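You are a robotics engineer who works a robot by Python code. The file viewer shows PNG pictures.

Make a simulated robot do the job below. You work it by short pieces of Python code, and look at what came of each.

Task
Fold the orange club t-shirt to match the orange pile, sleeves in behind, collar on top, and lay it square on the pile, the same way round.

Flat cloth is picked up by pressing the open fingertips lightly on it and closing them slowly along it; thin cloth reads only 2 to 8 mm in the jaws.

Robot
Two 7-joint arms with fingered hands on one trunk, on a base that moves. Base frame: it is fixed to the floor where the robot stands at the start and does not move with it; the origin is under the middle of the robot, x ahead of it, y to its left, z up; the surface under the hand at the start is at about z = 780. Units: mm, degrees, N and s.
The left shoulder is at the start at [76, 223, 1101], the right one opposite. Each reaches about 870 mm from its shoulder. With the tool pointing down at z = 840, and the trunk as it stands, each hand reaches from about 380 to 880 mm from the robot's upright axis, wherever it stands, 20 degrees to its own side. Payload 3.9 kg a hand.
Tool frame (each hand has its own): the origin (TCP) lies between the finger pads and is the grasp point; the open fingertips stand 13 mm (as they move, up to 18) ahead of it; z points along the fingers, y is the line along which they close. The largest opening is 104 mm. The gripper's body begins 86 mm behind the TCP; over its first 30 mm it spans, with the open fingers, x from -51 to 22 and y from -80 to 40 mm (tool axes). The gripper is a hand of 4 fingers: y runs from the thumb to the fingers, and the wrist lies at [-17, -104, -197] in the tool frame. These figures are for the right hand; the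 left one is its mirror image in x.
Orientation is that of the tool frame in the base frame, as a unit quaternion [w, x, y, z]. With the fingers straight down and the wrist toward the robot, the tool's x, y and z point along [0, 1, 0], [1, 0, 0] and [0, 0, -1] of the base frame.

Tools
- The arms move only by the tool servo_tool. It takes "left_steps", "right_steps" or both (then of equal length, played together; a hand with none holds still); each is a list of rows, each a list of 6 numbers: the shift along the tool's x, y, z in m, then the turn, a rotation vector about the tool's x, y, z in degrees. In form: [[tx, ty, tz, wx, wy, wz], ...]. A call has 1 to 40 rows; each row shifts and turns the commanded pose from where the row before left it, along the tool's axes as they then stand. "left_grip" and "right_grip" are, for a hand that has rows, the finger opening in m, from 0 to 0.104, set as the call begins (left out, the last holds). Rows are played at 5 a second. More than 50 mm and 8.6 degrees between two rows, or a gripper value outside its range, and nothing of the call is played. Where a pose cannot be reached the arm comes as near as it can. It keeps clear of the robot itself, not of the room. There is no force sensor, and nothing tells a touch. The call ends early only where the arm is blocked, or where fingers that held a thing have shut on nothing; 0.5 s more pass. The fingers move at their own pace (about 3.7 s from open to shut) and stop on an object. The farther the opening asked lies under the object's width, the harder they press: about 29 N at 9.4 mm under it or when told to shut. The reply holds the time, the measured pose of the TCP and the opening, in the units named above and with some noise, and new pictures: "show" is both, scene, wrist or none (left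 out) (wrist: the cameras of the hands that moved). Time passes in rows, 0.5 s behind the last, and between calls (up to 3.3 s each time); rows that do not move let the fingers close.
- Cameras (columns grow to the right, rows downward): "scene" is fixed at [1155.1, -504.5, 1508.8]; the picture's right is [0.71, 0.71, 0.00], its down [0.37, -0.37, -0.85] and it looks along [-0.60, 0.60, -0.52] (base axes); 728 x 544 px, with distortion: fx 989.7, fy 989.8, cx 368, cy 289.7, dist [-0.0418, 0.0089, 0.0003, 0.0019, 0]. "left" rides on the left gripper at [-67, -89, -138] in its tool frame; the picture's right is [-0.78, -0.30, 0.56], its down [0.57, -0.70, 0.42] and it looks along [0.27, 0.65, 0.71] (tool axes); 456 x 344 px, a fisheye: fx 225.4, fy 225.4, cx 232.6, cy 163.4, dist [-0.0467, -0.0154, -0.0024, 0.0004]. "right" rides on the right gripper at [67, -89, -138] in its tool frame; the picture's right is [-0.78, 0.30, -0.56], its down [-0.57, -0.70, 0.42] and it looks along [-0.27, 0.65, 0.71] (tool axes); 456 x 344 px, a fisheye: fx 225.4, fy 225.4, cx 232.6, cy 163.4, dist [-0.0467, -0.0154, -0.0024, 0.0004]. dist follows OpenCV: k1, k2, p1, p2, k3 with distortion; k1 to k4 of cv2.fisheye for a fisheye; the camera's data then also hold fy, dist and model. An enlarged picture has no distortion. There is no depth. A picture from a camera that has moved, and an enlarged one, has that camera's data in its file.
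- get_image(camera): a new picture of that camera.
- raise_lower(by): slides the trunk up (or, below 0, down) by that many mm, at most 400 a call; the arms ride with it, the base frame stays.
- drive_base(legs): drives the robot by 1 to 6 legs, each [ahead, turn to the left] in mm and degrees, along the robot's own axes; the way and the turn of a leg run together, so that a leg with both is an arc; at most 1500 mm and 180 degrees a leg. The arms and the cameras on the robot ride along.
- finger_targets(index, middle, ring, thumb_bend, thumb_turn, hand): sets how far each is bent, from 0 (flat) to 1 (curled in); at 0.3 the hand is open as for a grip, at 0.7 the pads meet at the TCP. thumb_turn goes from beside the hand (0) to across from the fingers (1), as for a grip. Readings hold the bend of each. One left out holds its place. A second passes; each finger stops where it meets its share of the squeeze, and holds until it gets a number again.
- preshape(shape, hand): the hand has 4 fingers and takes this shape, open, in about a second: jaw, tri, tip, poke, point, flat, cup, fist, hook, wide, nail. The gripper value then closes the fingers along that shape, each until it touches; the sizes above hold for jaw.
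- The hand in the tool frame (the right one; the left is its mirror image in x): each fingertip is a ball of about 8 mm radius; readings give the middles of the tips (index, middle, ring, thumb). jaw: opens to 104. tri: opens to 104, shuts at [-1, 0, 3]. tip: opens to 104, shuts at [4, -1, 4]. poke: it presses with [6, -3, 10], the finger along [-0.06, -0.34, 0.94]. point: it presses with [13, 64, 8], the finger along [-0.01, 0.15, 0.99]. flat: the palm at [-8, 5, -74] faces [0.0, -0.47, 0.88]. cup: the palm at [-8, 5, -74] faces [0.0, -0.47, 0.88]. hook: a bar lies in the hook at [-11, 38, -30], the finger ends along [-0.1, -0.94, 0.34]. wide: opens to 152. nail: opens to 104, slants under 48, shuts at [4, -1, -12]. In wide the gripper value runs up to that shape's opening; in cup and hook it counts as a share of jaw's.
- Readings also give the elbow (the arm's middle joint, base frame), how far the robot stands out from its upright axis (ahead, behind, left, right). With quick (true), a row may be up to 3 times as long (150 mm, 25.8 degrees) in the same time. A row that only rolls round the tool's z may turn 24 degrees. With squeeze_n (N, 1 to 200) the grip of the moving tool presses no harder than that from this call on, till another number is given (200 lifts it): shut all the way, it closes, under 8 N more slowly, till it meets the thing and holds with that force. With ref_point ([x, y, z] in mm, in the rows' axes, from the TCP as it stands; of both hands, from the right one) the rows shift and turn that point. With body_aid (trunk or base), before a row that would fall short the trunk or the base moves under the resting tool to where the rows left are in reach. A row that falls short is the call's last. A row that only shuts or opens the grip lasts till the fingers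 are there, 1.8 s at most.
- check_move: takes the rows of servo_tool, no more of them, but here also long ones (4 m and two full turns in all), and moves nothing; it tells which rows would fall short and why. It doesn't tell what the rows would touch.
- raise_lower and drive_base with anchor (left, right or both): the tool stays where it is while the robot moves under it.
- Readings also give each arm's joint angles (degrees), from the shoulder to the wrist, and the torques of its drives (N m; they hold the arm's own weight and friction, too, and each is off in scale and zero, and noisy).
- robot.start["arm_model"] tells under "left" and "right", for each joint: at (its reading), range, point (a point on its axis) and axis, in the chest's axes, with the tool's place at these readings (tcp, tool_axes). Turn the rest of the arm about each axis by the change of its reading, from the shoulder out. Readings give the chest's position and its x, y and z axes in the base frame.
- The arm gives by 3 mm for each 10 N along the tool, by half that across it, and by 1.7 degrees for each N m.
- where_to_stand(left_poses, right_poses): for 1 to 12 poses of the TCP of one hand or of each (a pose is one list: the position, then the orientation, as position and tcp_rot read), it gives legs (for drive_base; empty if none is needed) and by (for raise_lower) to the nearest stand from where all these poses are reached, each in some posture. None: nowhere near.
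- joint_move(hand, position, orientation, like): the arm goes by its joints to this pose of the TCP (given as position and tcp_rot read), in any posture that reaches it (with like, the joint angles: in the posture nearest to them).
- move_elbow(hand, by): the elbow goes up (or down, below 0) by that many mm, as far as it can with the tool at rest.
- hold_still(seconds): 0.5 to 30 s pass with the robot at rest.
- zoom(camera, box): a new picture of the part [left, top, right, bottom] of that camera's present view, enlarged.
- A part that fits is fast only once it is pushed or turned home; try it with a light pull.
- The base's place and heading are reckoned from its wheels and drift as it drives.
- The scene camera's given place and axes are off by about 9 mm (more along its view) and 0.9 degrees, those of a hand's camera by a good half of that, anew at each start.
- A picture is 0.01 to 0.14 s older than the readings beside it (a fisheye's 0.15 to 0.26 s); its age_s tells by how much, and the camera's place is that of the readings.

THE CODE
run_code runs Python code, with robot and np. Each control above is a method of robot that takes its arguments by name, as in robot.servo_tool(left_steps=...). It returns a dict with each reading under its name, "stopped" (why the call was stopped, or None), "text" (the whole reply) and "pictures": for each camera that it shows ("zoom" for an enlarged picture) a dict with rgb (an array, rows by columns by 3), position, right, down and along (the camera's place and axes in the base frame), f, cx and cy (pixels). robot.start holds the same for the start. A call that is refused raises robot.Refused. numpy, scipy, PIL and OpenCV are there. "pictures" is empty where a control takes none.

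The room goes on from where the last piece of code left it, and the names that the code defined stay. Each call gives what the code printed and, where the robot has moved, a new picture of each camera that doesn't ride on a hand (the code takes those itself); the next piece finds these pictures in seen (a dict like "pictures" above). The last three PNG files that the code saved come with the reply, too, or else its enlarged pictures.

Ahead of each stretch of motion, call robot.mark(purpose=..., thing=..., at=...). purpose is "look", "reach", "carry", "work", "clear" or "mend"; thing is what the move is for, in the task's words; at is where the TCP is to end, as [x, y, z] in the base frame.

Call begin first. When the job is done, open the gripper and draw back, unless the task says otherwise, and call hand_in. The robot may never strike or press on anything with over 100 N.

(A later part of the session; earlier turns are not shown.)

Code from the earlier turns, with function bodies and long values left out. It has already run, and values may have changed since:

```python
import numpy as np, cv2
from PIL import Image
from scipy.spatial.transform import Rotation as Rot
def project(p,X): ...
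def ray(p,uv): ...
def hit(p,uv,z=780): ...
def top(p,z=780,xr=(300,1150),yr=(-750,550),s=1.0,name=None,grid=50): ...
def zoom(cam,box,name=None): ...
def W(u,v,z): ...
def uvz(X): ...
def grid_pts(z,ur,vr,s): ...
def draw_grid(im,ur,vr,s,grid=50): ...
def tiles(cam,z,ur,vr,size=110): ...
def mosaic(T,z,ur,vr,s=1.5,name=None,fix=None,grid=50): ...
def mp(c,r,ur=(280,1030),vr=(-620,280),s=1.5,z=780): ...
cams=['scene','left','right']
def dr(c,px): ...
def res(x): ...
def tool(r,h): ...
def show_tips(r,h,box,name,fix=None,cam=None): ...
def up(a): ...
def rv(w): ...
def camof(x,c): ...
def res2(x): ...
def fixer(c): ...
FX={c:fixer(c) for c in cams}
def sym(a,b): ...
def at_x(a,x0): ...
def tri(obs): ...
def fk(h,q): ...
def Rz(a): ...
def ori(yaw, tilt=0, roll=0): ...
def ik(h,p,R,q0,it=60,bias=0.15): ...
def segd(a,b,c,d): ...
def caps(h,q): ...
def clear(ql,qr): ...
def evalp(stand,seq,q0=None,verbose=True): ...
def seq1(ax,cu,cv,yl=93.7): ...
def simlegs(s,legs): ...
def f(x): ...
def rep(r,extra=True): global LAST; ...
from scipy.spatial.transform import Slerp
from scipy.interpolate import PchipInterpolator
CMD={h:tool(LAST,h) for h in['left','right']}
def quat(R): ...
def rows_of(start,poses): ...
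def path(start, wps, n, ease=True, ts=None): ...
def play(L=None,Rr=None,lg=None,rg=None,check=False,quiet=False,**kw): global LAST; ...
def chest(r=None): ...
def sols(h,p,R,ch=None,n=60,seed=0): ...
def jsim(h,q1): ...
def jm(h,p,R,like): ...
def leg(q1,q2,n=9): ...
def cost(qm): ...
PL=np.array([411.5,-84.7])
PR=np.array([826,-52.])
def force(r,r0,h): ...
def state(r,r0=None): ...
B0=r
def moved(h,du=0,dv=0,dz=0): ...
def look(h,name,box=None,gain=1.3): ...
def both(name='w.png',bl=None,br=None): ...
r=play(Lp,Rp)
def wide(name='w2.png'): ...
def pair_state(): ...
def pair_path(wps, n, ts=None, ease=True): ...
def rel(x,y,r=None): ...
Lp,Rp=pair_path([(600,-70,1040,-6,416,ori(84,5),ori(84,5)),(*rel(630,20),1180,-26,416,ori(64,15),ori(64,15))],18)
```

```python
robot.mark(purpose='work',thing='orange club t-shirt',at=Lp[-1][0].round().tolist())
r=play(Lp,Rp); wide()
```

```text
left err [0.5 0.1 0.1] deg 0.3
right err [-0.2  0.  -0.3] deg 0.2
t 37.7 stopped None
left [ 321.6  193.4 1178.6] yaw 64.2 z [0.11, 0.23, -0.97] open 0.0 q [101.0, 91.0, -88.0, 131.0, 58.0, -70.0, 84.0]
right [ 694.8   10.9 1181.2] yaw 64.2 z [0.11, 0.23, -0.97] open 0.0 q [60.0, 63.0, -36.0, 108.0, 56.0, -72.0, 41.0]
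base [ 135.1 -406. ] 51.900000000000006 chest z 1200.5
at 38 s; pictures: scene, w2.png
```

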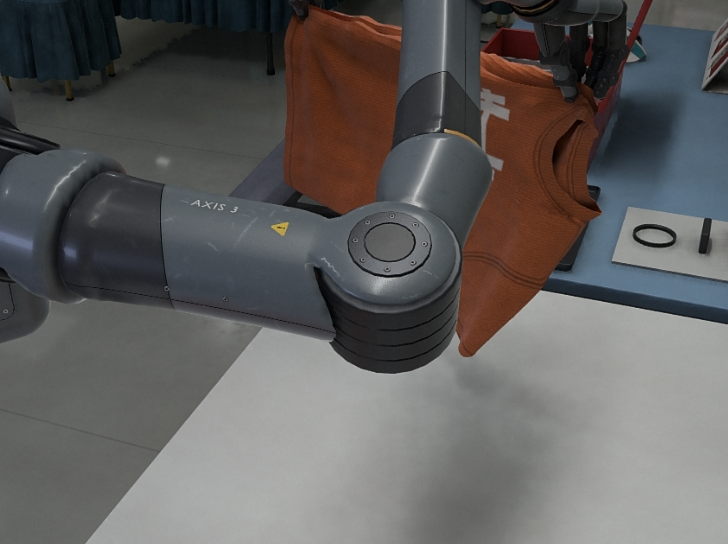

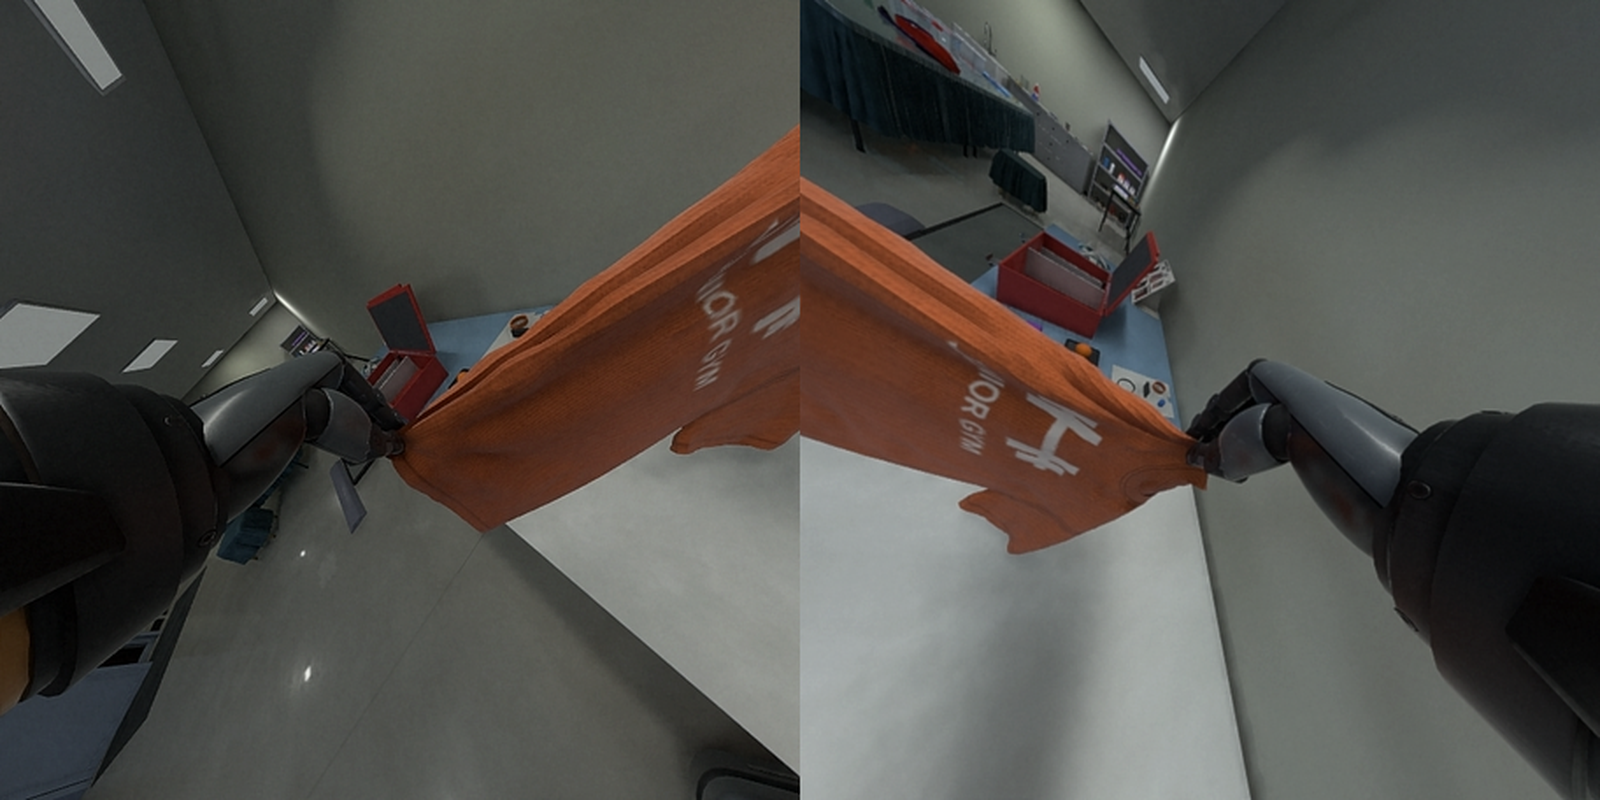

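```python
def base_move(fn,**kw):
    r0=LAST; c0,R0=chest(r0); r=fn(**kw); c1,R1=chest(r)
    b0=r0['robot x, y, heading']; b1=r['robot x, y, heading']
    for h in CMD: CMD[h]=tool(r,h)
    rep(r); return r
robot.mark(purpose='work',thing='orange club t-shirt',at=W(675,-85,1180).round().tolist())
r=base_move(robot.drive_base,legs=[[0,-42]])
za_=zoom('left',[0,0,456,344]); zb_=zoom('right',[0,0,456,344]); wide()
print(pair_state())
```

```text
t 40.9 stopped None
left [ 672.   -80.3 1178.1] yaw 22.2 z [0.24, 0.1, -0.97] open 0.0 q [101.0, 91.0, -88.0, 131.0, 58.0, -70.0, 83.0]
right [ 830.  -464.9 1181.4] yaw 22.6 z [0.24, 0.1, -0.97] open 0.0 q [60.0, 63.0, -36.0, 108.0, 56.0, -72.0, 41.0]
base [ 135.5 -403.1] 10.799999999999997 chest z 1200.6
(array([ 751. , -272.6, 1179.8]), np.float64(-67.66338373626755), np.float64(415.79327796394205), np.float64(3.300000000000182))
at 42 s; pictures: scene, w2.png
```

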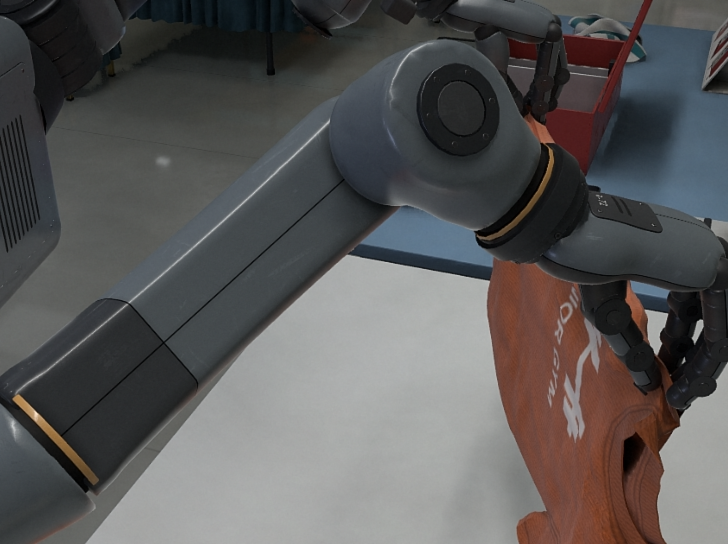

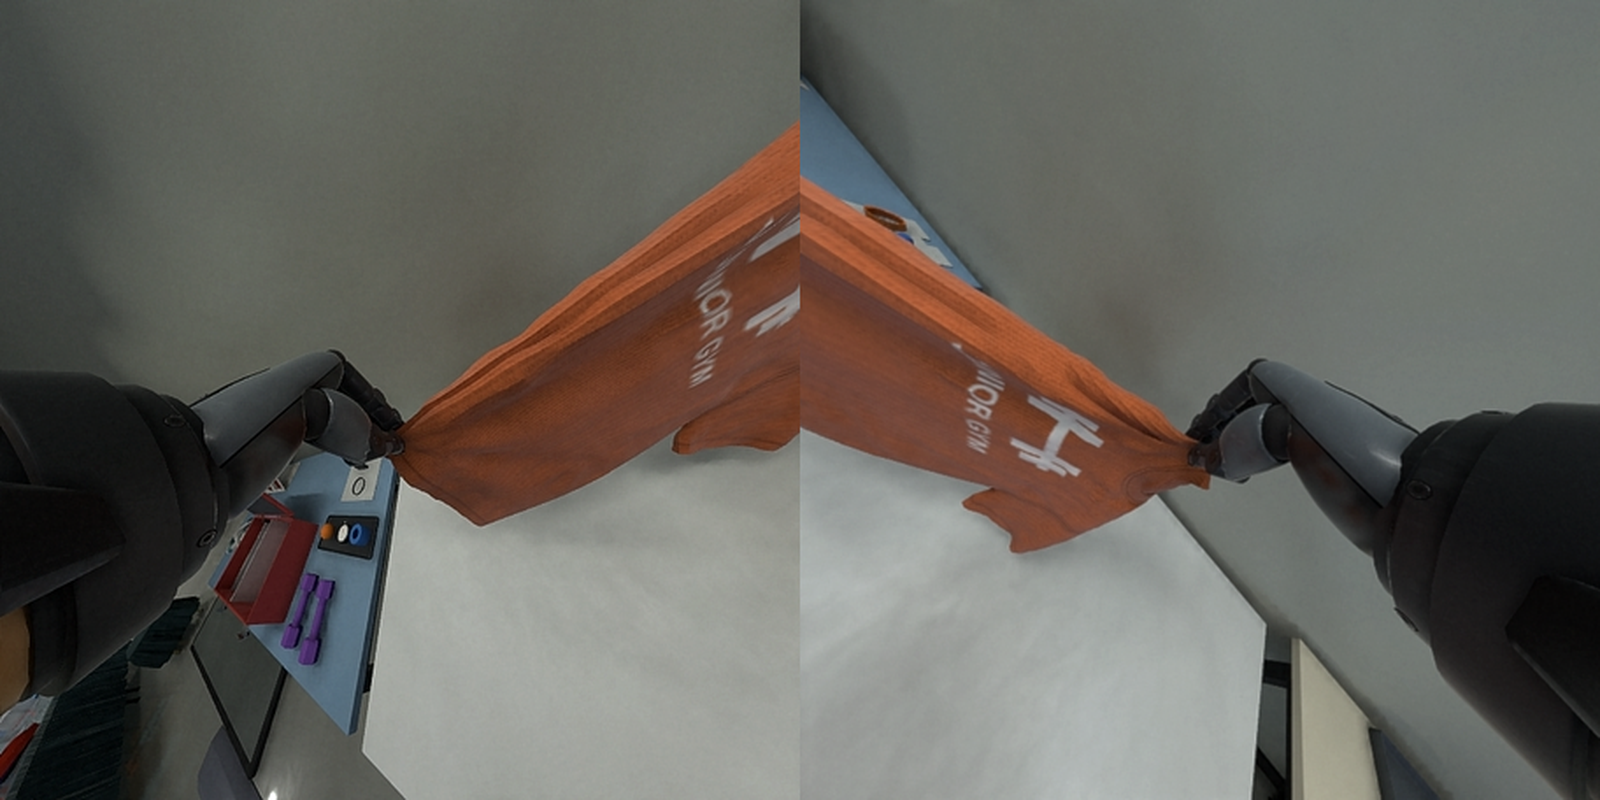

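```python
def pw(u,z,t,ax=-84,sep=417): return (u,-231+(u-490)*0.105,z,ax,sep,ori(ax+90,t),ori(ax+90,t))
Lp,Rp=pair_path([pw(880,1162,24),pw(815,1112,28),pw(650,958,30),pw(520,838,30),pw(490,813,30)],40,ts=[0,.27,.40,.69,.92,1])
print([uvz((a[0]+b[0])/2).round().tolist() for a,b in zip(Lp,Rp)][::3])
ck=play(Lp,Rp,check=True)
```

```text
[[766.0, -265.0, 1180.0], [812.0, -240.0, 1179.0], [851.0, -215.0, 1175.0], [874.0, -196.0, 1169.0], [878.0, -190.0, 1159.0], [829.0, -195.0, 1123.0], [777.0, -201.0, 1079.0], [724.0, -206.0, 1029.0], [670.0, -212.0, 977.0], [619.0, -217.0, 929.0], [571.0, -223.0, 884.0], [532.0, -227.0, 848.0], [506.0, -229.0, 826.0], [490.0, -231.0, 813.0]]
every row is in reach
left fingertips at the last pose, as now bent (base frame): [[440.0, 176.0, 810.0], [432.0, 192.0, 810.0], [418.0, 205.0, 812.0], [425.0, 179.0, 804.0]]
right fingertips at the last pose, as now bent (base frame): [[652.0, -166.0, 814.0], [665.0, -179.0, 813.0], [666.0, -200.0, 815.0], [646.0, -182.0, 807.0]]
at 43 s; pictures: scene
```

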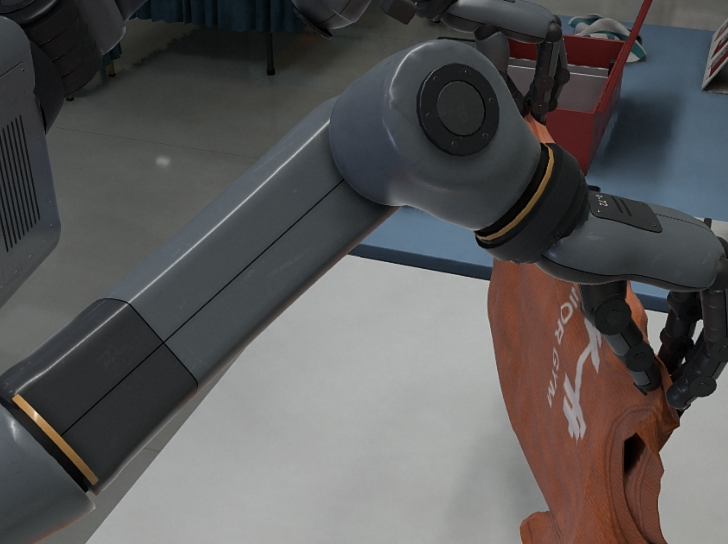

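```python
robot.mark(purpose='work',thing='orange club t-shirt',at=Lp[-1][0].round().tolist())
r=play(Lp[:27],Rp[:27]); wide()
```

```text
left err [-0.4 -1.   0.2] deg 0.3
right err [-0.4  0.4  0.3] deg 0.4
t 48.5 stopped None
left [614.3  -9.2 944. ] yaw 5.8 z [0.49, 0.05, -0.87] open 0.0 q [37.0, 102.0, -77.0, 124.0, -36.0, -33.0, 130.0]
right [ 657.9 -422.6  947.4] yaw 5.6 z [0.5, 0.06, -0.86] open 0.0 q [28.0, 56.0, -66.0, 133.0, -22.0, -81.0, 90.0]
base [ 135.5 -403.1] 10.799999999999997 chest z 1199.7
at 49 s; pictures: scene, w2.png
```

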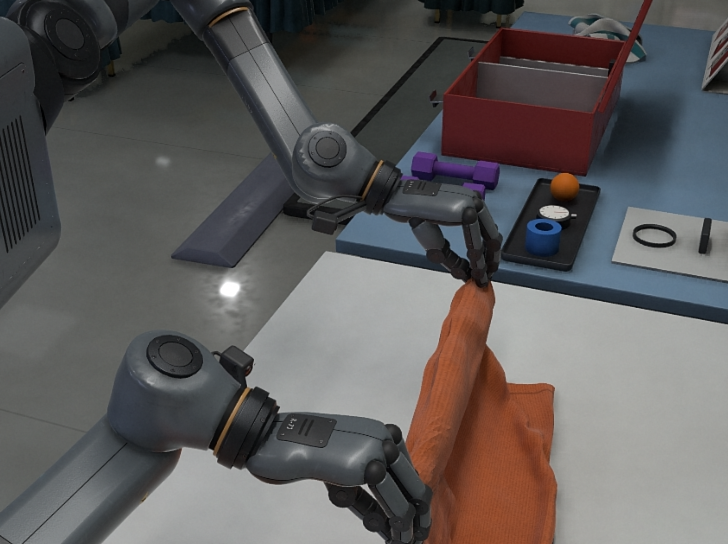

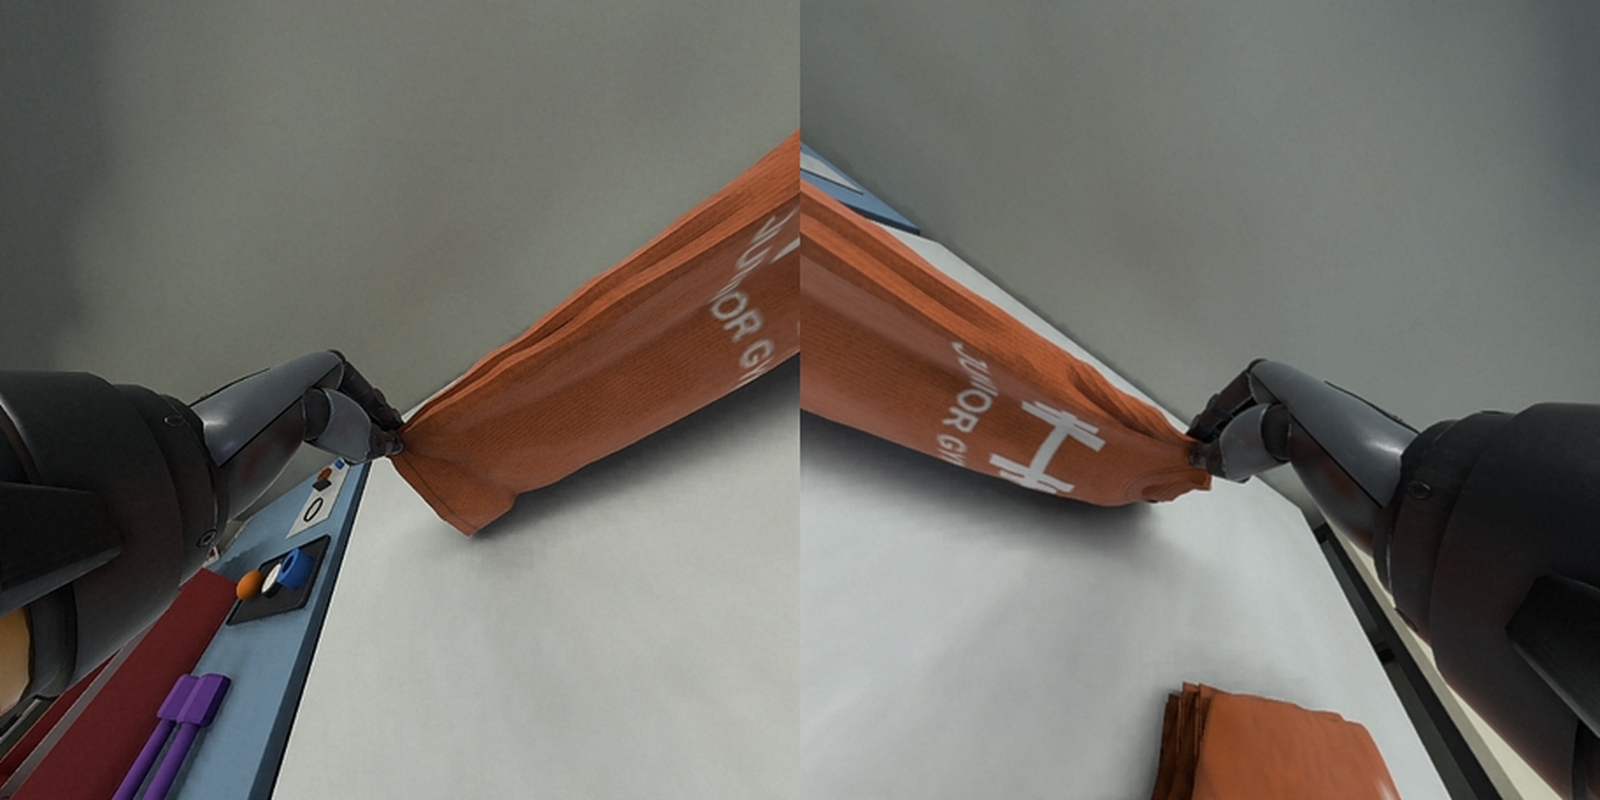

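```python
r=play(Lp[27:],Rp[27:]); wide()
zz=zoom('scene',[150,300,600,544],'zs.png')
```

```text
left err [-0.7 -0.1  0.5] deg 0.3
right err [-0.5  0.2 -0.2] deg 0.2
t 52.5 stopped None
left [467.5 -23.8 811.8] yaw 6.0 z [0.49, 0.06, -0.87] open 0.0 q [21.0, 97.0, -91.0, 120.0, -69.0, -52.0, 151.0]
right [ 511.3 -438.2  814.5] yaw 6.1 z [0.5, 0.06, -0.87] open 0.0 q [11.0, 53.0, -86.0, 125.0, -54.0, -84.0, 106.0]
base [ 135.5 -403.1] 10.799999999999997 chest z 1199.8
at 53 s; pictures: scene, w2.png, zs.png
```

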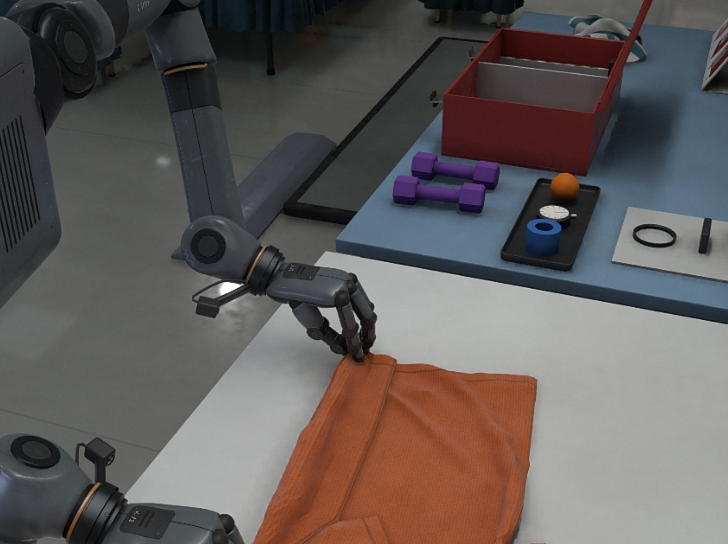

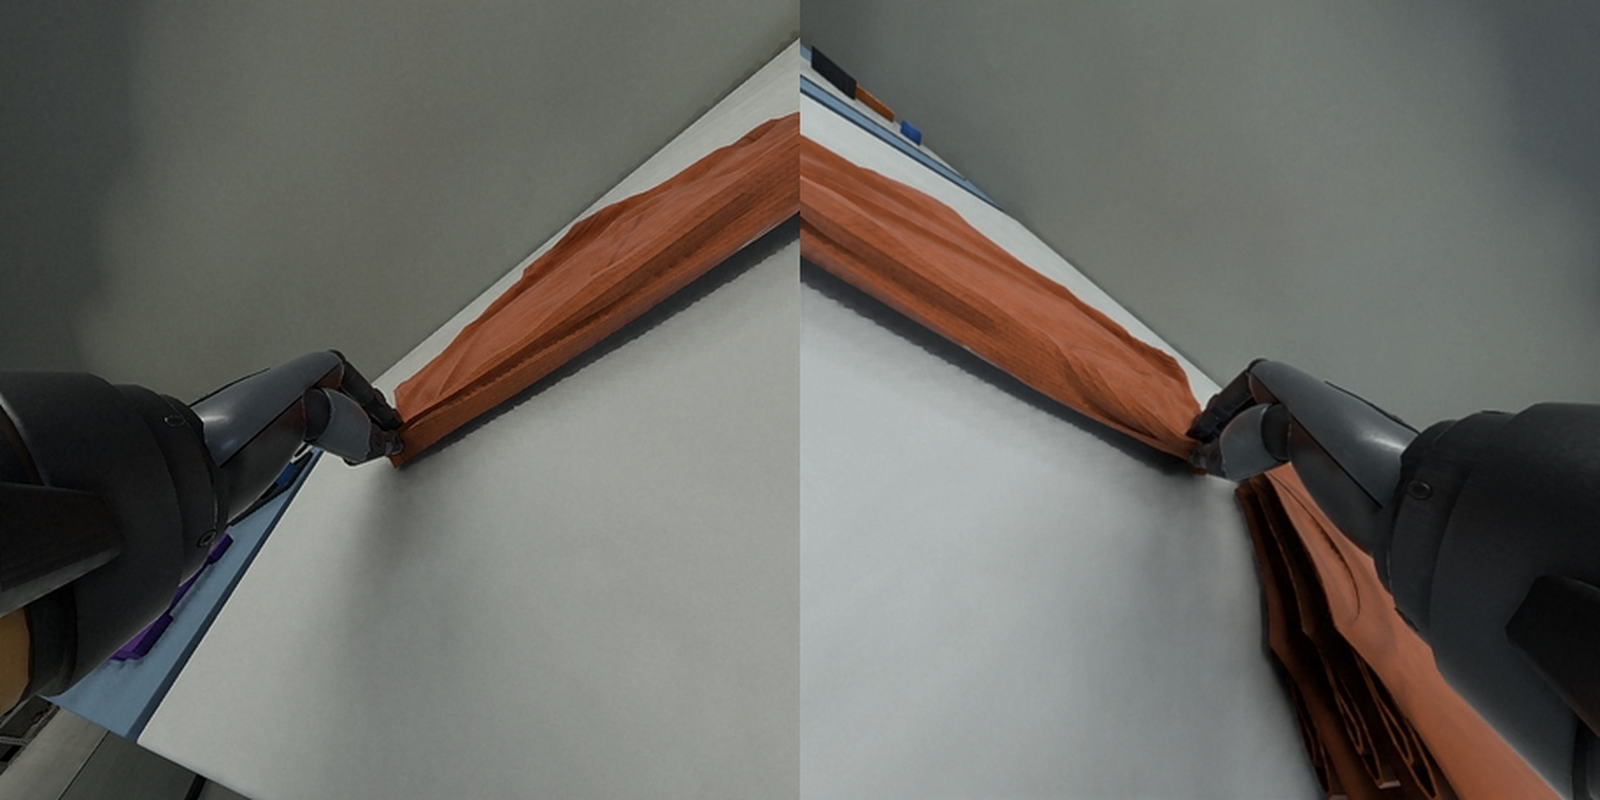

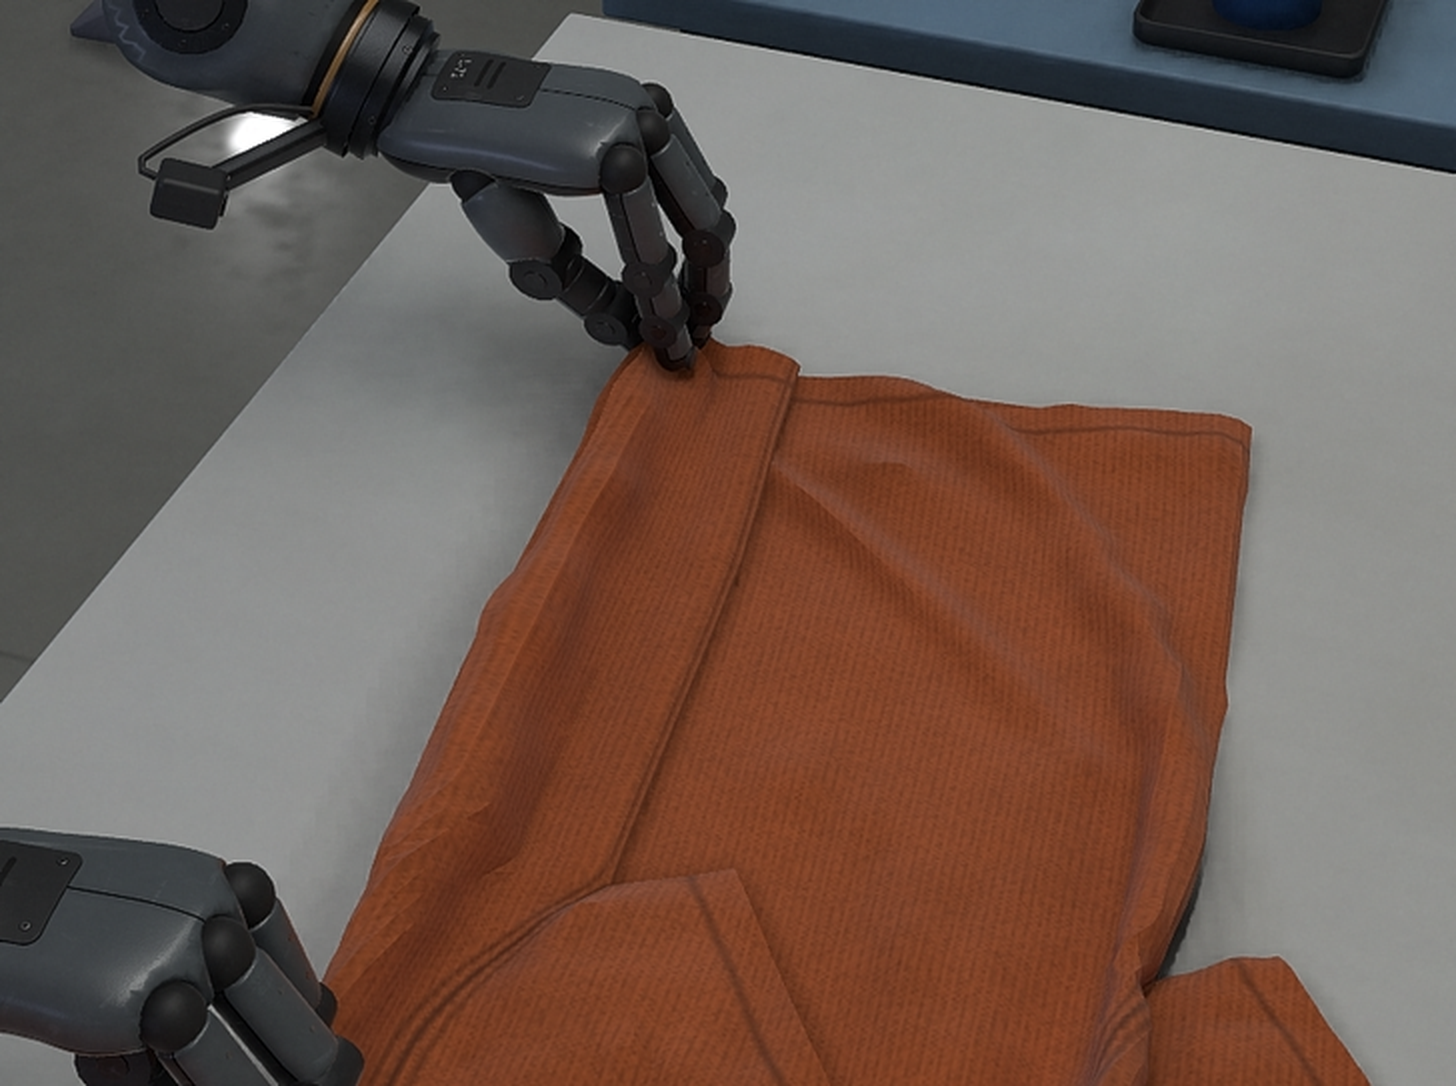

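```python
robot.mark(purpose='clear',thing='orange club t-shirt',at=W(560,-10,960).round().tolist())
def rel_path(h,offs):
    return [(CMD[h][0]+W(*o),CMD[h][1]) for o in offs]
offs=[(-1,0,0),(-2,0,1),(-4,0,2),(-6,0,3),(-8,0,5),(-10,0,8),(-12,0,14),(-14,0,24)]
Lp=rel_path('left',offs); Rp=rel_path('right',offs)
Lp+=path(Lp[-1],[((470,-20,900),ori(6,20)),((570,-5,980),ori(6,0))],10); Rp+=path(Rp[-1],[((515,-425,900),ori(6,20)),((620,-370,980),ori(6,0))],10)
play(Lp,Rp,check=True)
r=play(Lp,Rp,lg=45,rg=45)
ur,vr=(400,950),(-560,120)
T5={c:tiles(c,792,ur,vr,size=120 if c!='scene' else 270) for c in cams}; R5=r
for c in T5: mosaic(T5[c],792,ur,vr,2,'m_'+c+'.png',FX[c])
```

```text
every row is in reach
left fingertips at the last pose, as now bent (base frame): [[522.0, 235.0, 977.0], [514.0, 252.0, 976.0], [502.0, 266.0, 980.0], [506.0, 238.0, 978.0]]
right fingertips at the last pose, as now bent (base frame): [[719.0, -59.0, 976.0], [731.0, -73.0, 973.0], [734.0, -92.0, 980.0], [712.0, -76.0, 977.0]]
left err [-0.5 -0.4  1.5] deg 0.1
right err [-0.9 -0.5  0.5] deg 0.3
t 56.9 stopped None
left [569.5  -5.4 981.5] yaw 5.9 z [-0.0, 0.0, -1.0] open 45.1 q [14.0, 109.0, -31.0, 136.0, 57.0, -40.0, 60.0]
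right [ 619.1 -370.5  980.5] yaw 5.9 z [0.0, 0.0, -1.0] open 45.8 q [28.0, 23.0, -43.0, 129.0, 6.0, -110.0, 60.0]
base [ 135.5 -403.1] 10.799999999999997 chest z 1200.3
at 57 s; pictures: scene, m_scene.png, m_left.png, m_right.png
```

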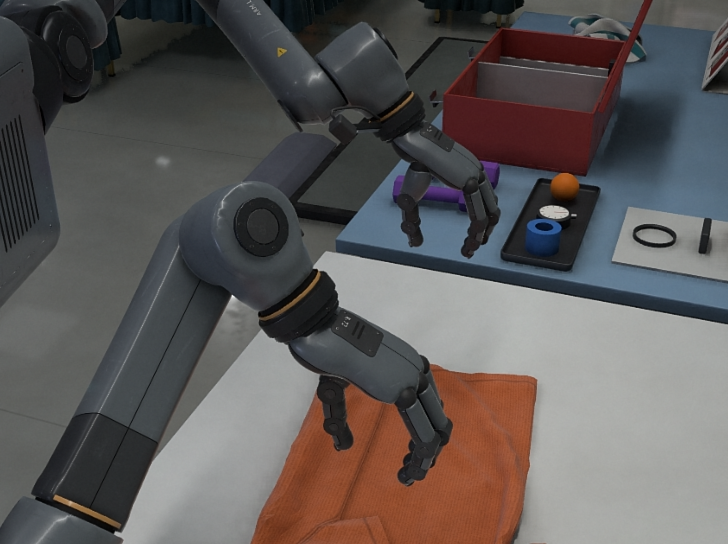

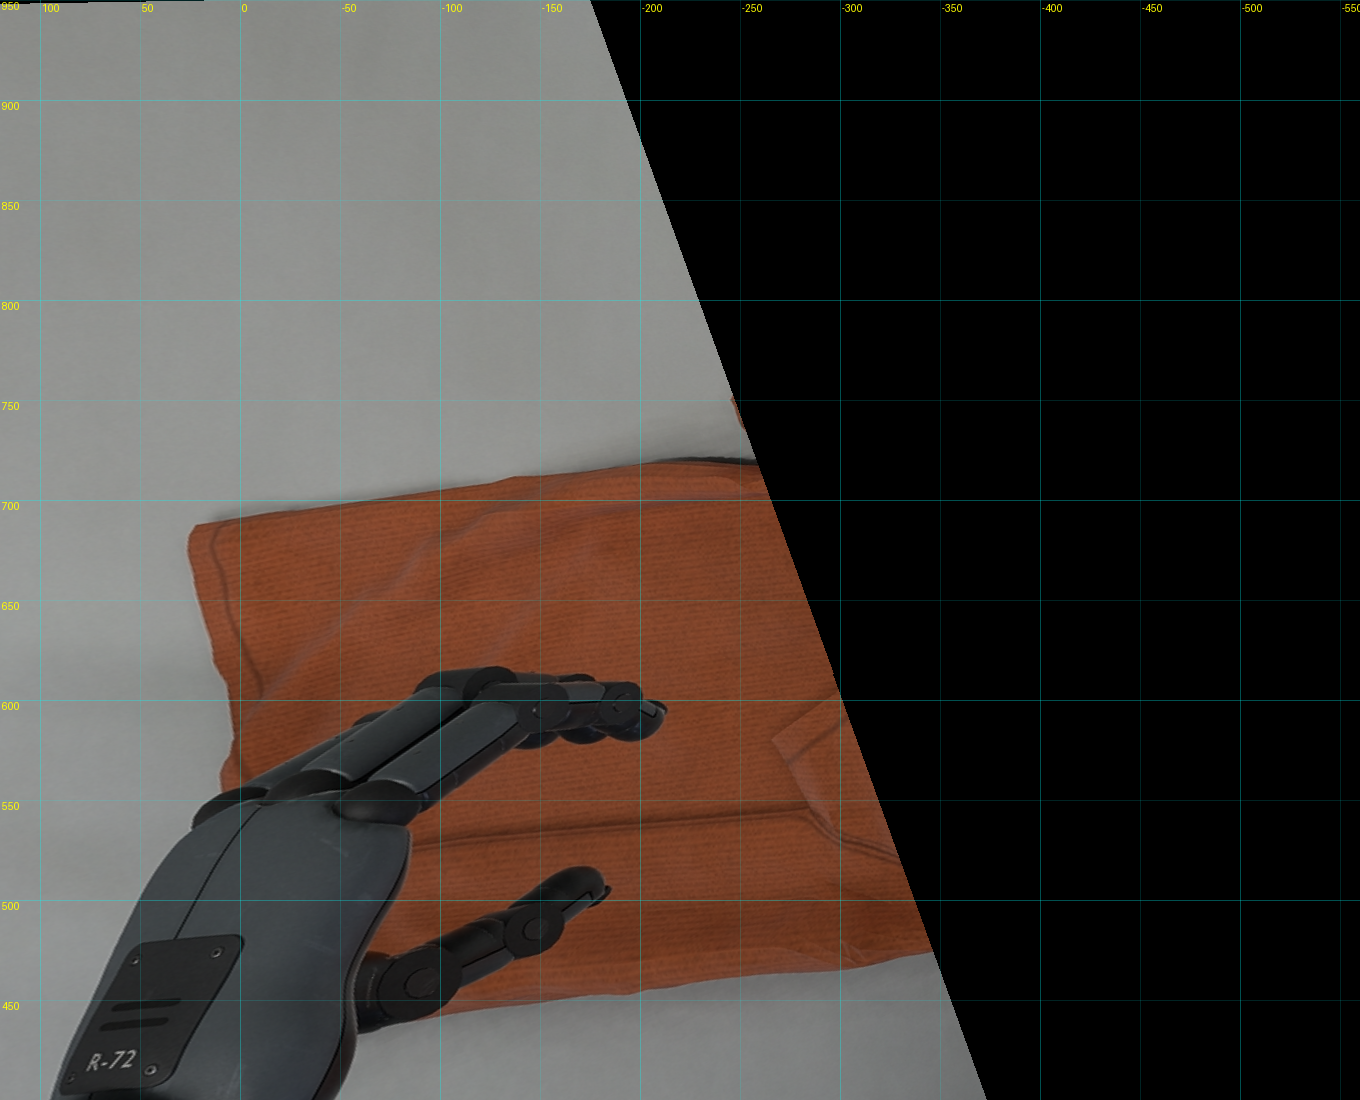

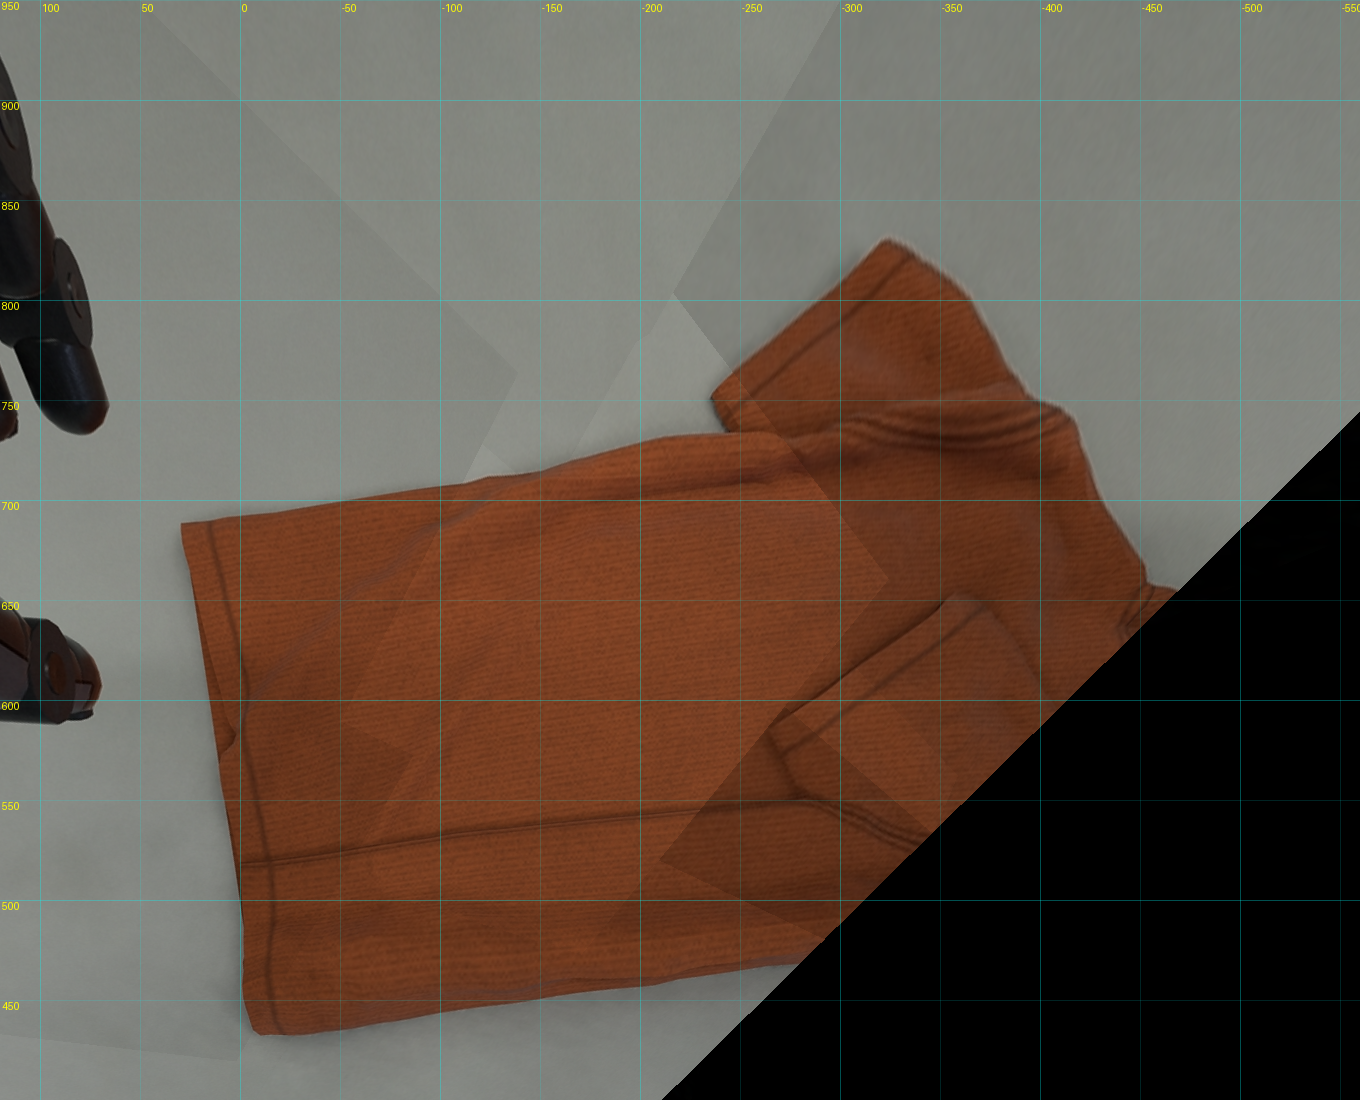

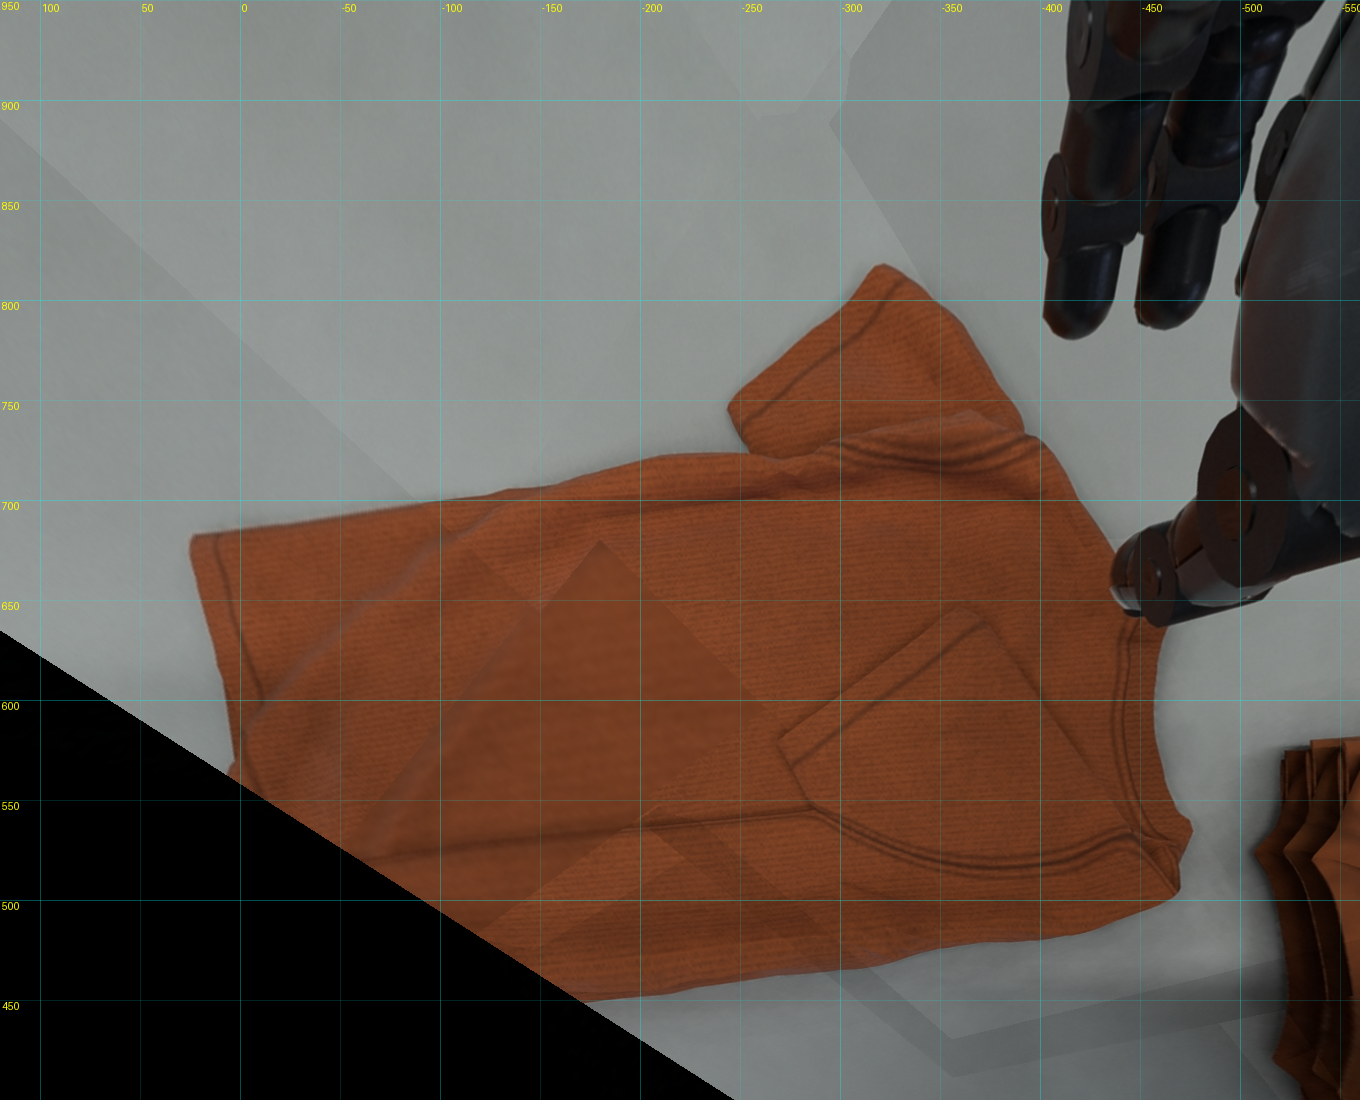

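```python
PL=np.array([673,5.]); PR=np.array([780,-333.])
Lp=path(CMD['left'],[((665,4,880),ori(7)),((*PL,825),ori(7)),((*PL,801),ori(7))],10); Rp=path(CMD['right'],[((760,-338,880),ori(8)),((*PR,825),ori(8)),((*PR,803),ori(8))],10)
play(Lp,Rp,check=True)
robot.mark(purpose='reach',thing='orange club t-shirt',at=W(*PL,796).round().tolist())
r=play(Lp,Rp,lg=38,rg=42); B0=r
def press(hs=('left','right'),depth=2.5,step=4,n=4):
    for i in range(n):
        a={'left':None,'right':None}
        for h in hs:
            e=tool(LAST,h)[0][2]-CMD[h][0][2]
            if e<1.3: a[h]=[moved(h,dz=-step)]
            elif e<depth-0.9: a[h]=[moved(h,dz=e-depth)]
        if a['left'] is None and a['right'] is None: break
        r=play(a['left'],a['right'],quiet=True); state(r,B0)
press(); both()
```

```text
every row is in reach
left fingertips at the last pose, as now bent (base frame): [[636.0, 301.0, 798.0], [624.0, 319.0, 798.0], [613.0, 337.0, 801.0], [578.0, 277.0, 799.0]]
right fingertips at the last pose, as now bent (base frame): [[866.0, 60.0, 800.0], [878.0, 43.0, 799.0], [889.0, 25.0, 802.0], [820.0, 18.0, 801.0]]
left err [ 0.1 -0.5  0.5] deg 0.1
right err [-0.   0.4  0.2] deg 0.1
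t 59.4 stopped None
left [673.1   4.5 801.5] yaw 6.9 z [0.0, 0.0, -1.0] open 36.8 q [25.0, 64.0, -49.0, 100.0, 34.0, -45.0, 49.0]
right [ 780.  -332.6  803.2] yaw 8.0 z [0.0, 0.0, -1.0] open 42.3 q [35.0, 18.0, -47.0, 80.0, 7.0, -69.0, 57.0]
base [ 135.5 -403.1] 10.799999999999997 chest z 1200.4
left z 797.2 cmd 797.0 open 36.8 tipz [793.4 793.7 796.3 793.8] bend [0.55, 0.55, 0.55, 0.57, 1.0] F [-2.2  0.5  1.8]
right z 799.2 cmd 799.0 open 42.3 tipz [795.1 795.5 798.8 796.4] bend [0.54, 0.54, 0.53, 0.54, 1.0] F [ 1.6  0.8 -0.5]
left z 795.9 cmd 793.0 open 36.8 tipz [792.1 792.5 795.1 792.5] bend [0.55, 0.55, 0.55, 0.57, 1.0] F [-2.6 -0.4  5.4]
right z 796.8 cmd 795.0 open 42.3 tipz [792.8 793.2 796.5 793.9] bend [0.54, 0.54, 0.53, 0.54, 1.0] F [3.2 1.3 1.6]
at 61 s; pictures: scene, w.png
```

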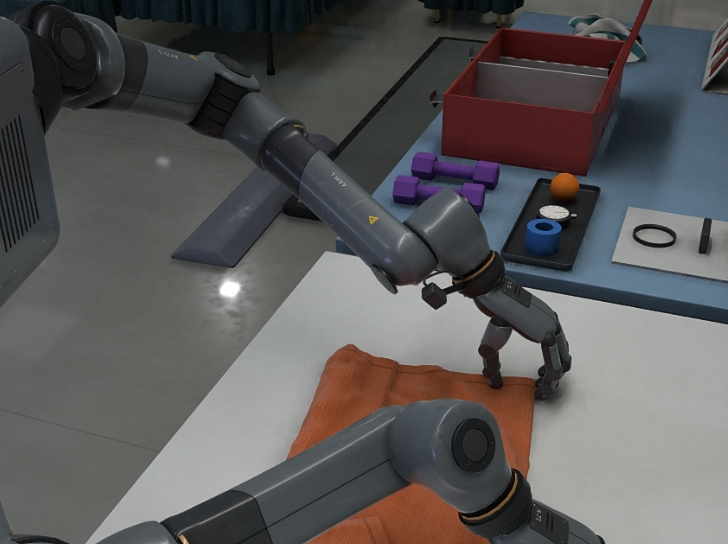

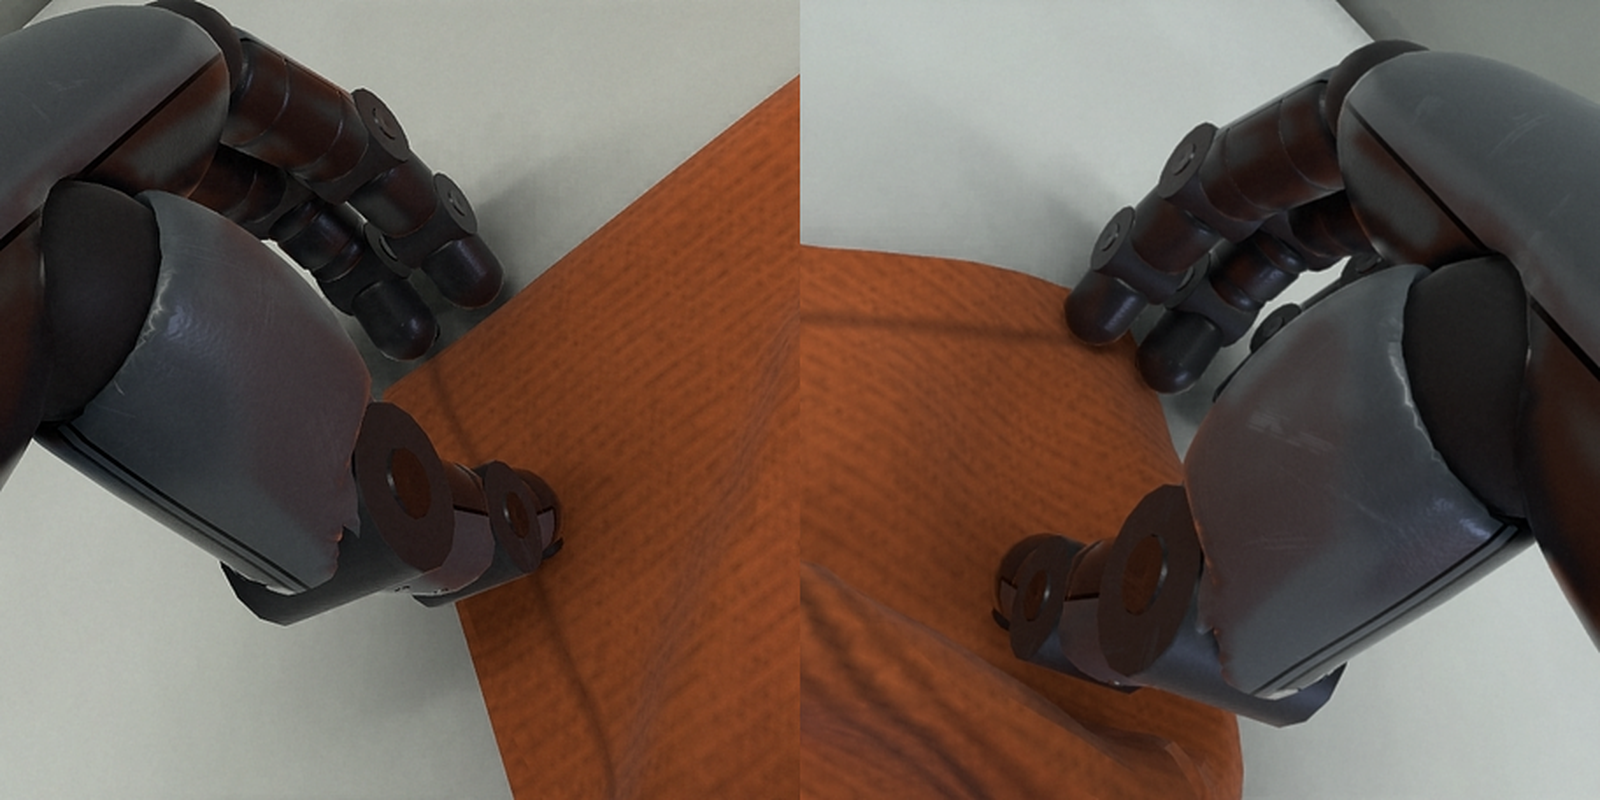

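```python
robot.mark(purpose='work',thing='orange club t-shirt',at=W(600,-5,810).round().tolist())
r=play(rel_path('left',[(-min(i+1,6)*1.2,-min(i+1,6)*0.15,0) for i in range(8)]),rel_path('right',[(0,0,-1)]*8),lg=0,rg=0,quiet=True); state(r,B0); both('w0.png')
Lp=path(CMD['left'],[((655,3,828),ori(7,5))],6); Rp=path(CMD['right'],[((755,-337,850),ori(8,5))],6)
r=play(Lp,Rp); wide()
```

```text
left z 796.2 cmd 793.0 open 0.0 tipz [792.6 791.1 794.7 793.3] bend [0.7, 0.71, 0.72, 0.7, 1.0] F [-4.7 -1.1  8.1]
right z 797.2 cmd 794.0 open 0.0 tipz [793.6 792.2 796.7 793. ] bend [0.69, 0.7, 0.72, 0.7, 1.0] F [3.4 1.6 3. ]
left err [-0.7 -0.7  0.8] deg 0.2
right err [-0.8  0.4  0.8] deg 0.4
t 65.3 stopped None
left [654.3   2.3 828.8] yaw 6.9 z [0.09, 0.01, -1.0] open 0.0 q [18.0, 69.0, -45.0, 108.0, 27.0, -42.0, 56.0]
right [ 754.2 -336.6  850.8] yaw 8.1 z [0.08, 0.02, -1.0] open 0.0 q [32.0, 21.0, -47.0, 94.0, 2.0, -75.0, 59.0]
base [ 135.5 -403.1] 10.799999999999997 chest z 1201.0
at 65 s; pictures: scene, w0.png, w2.png
```

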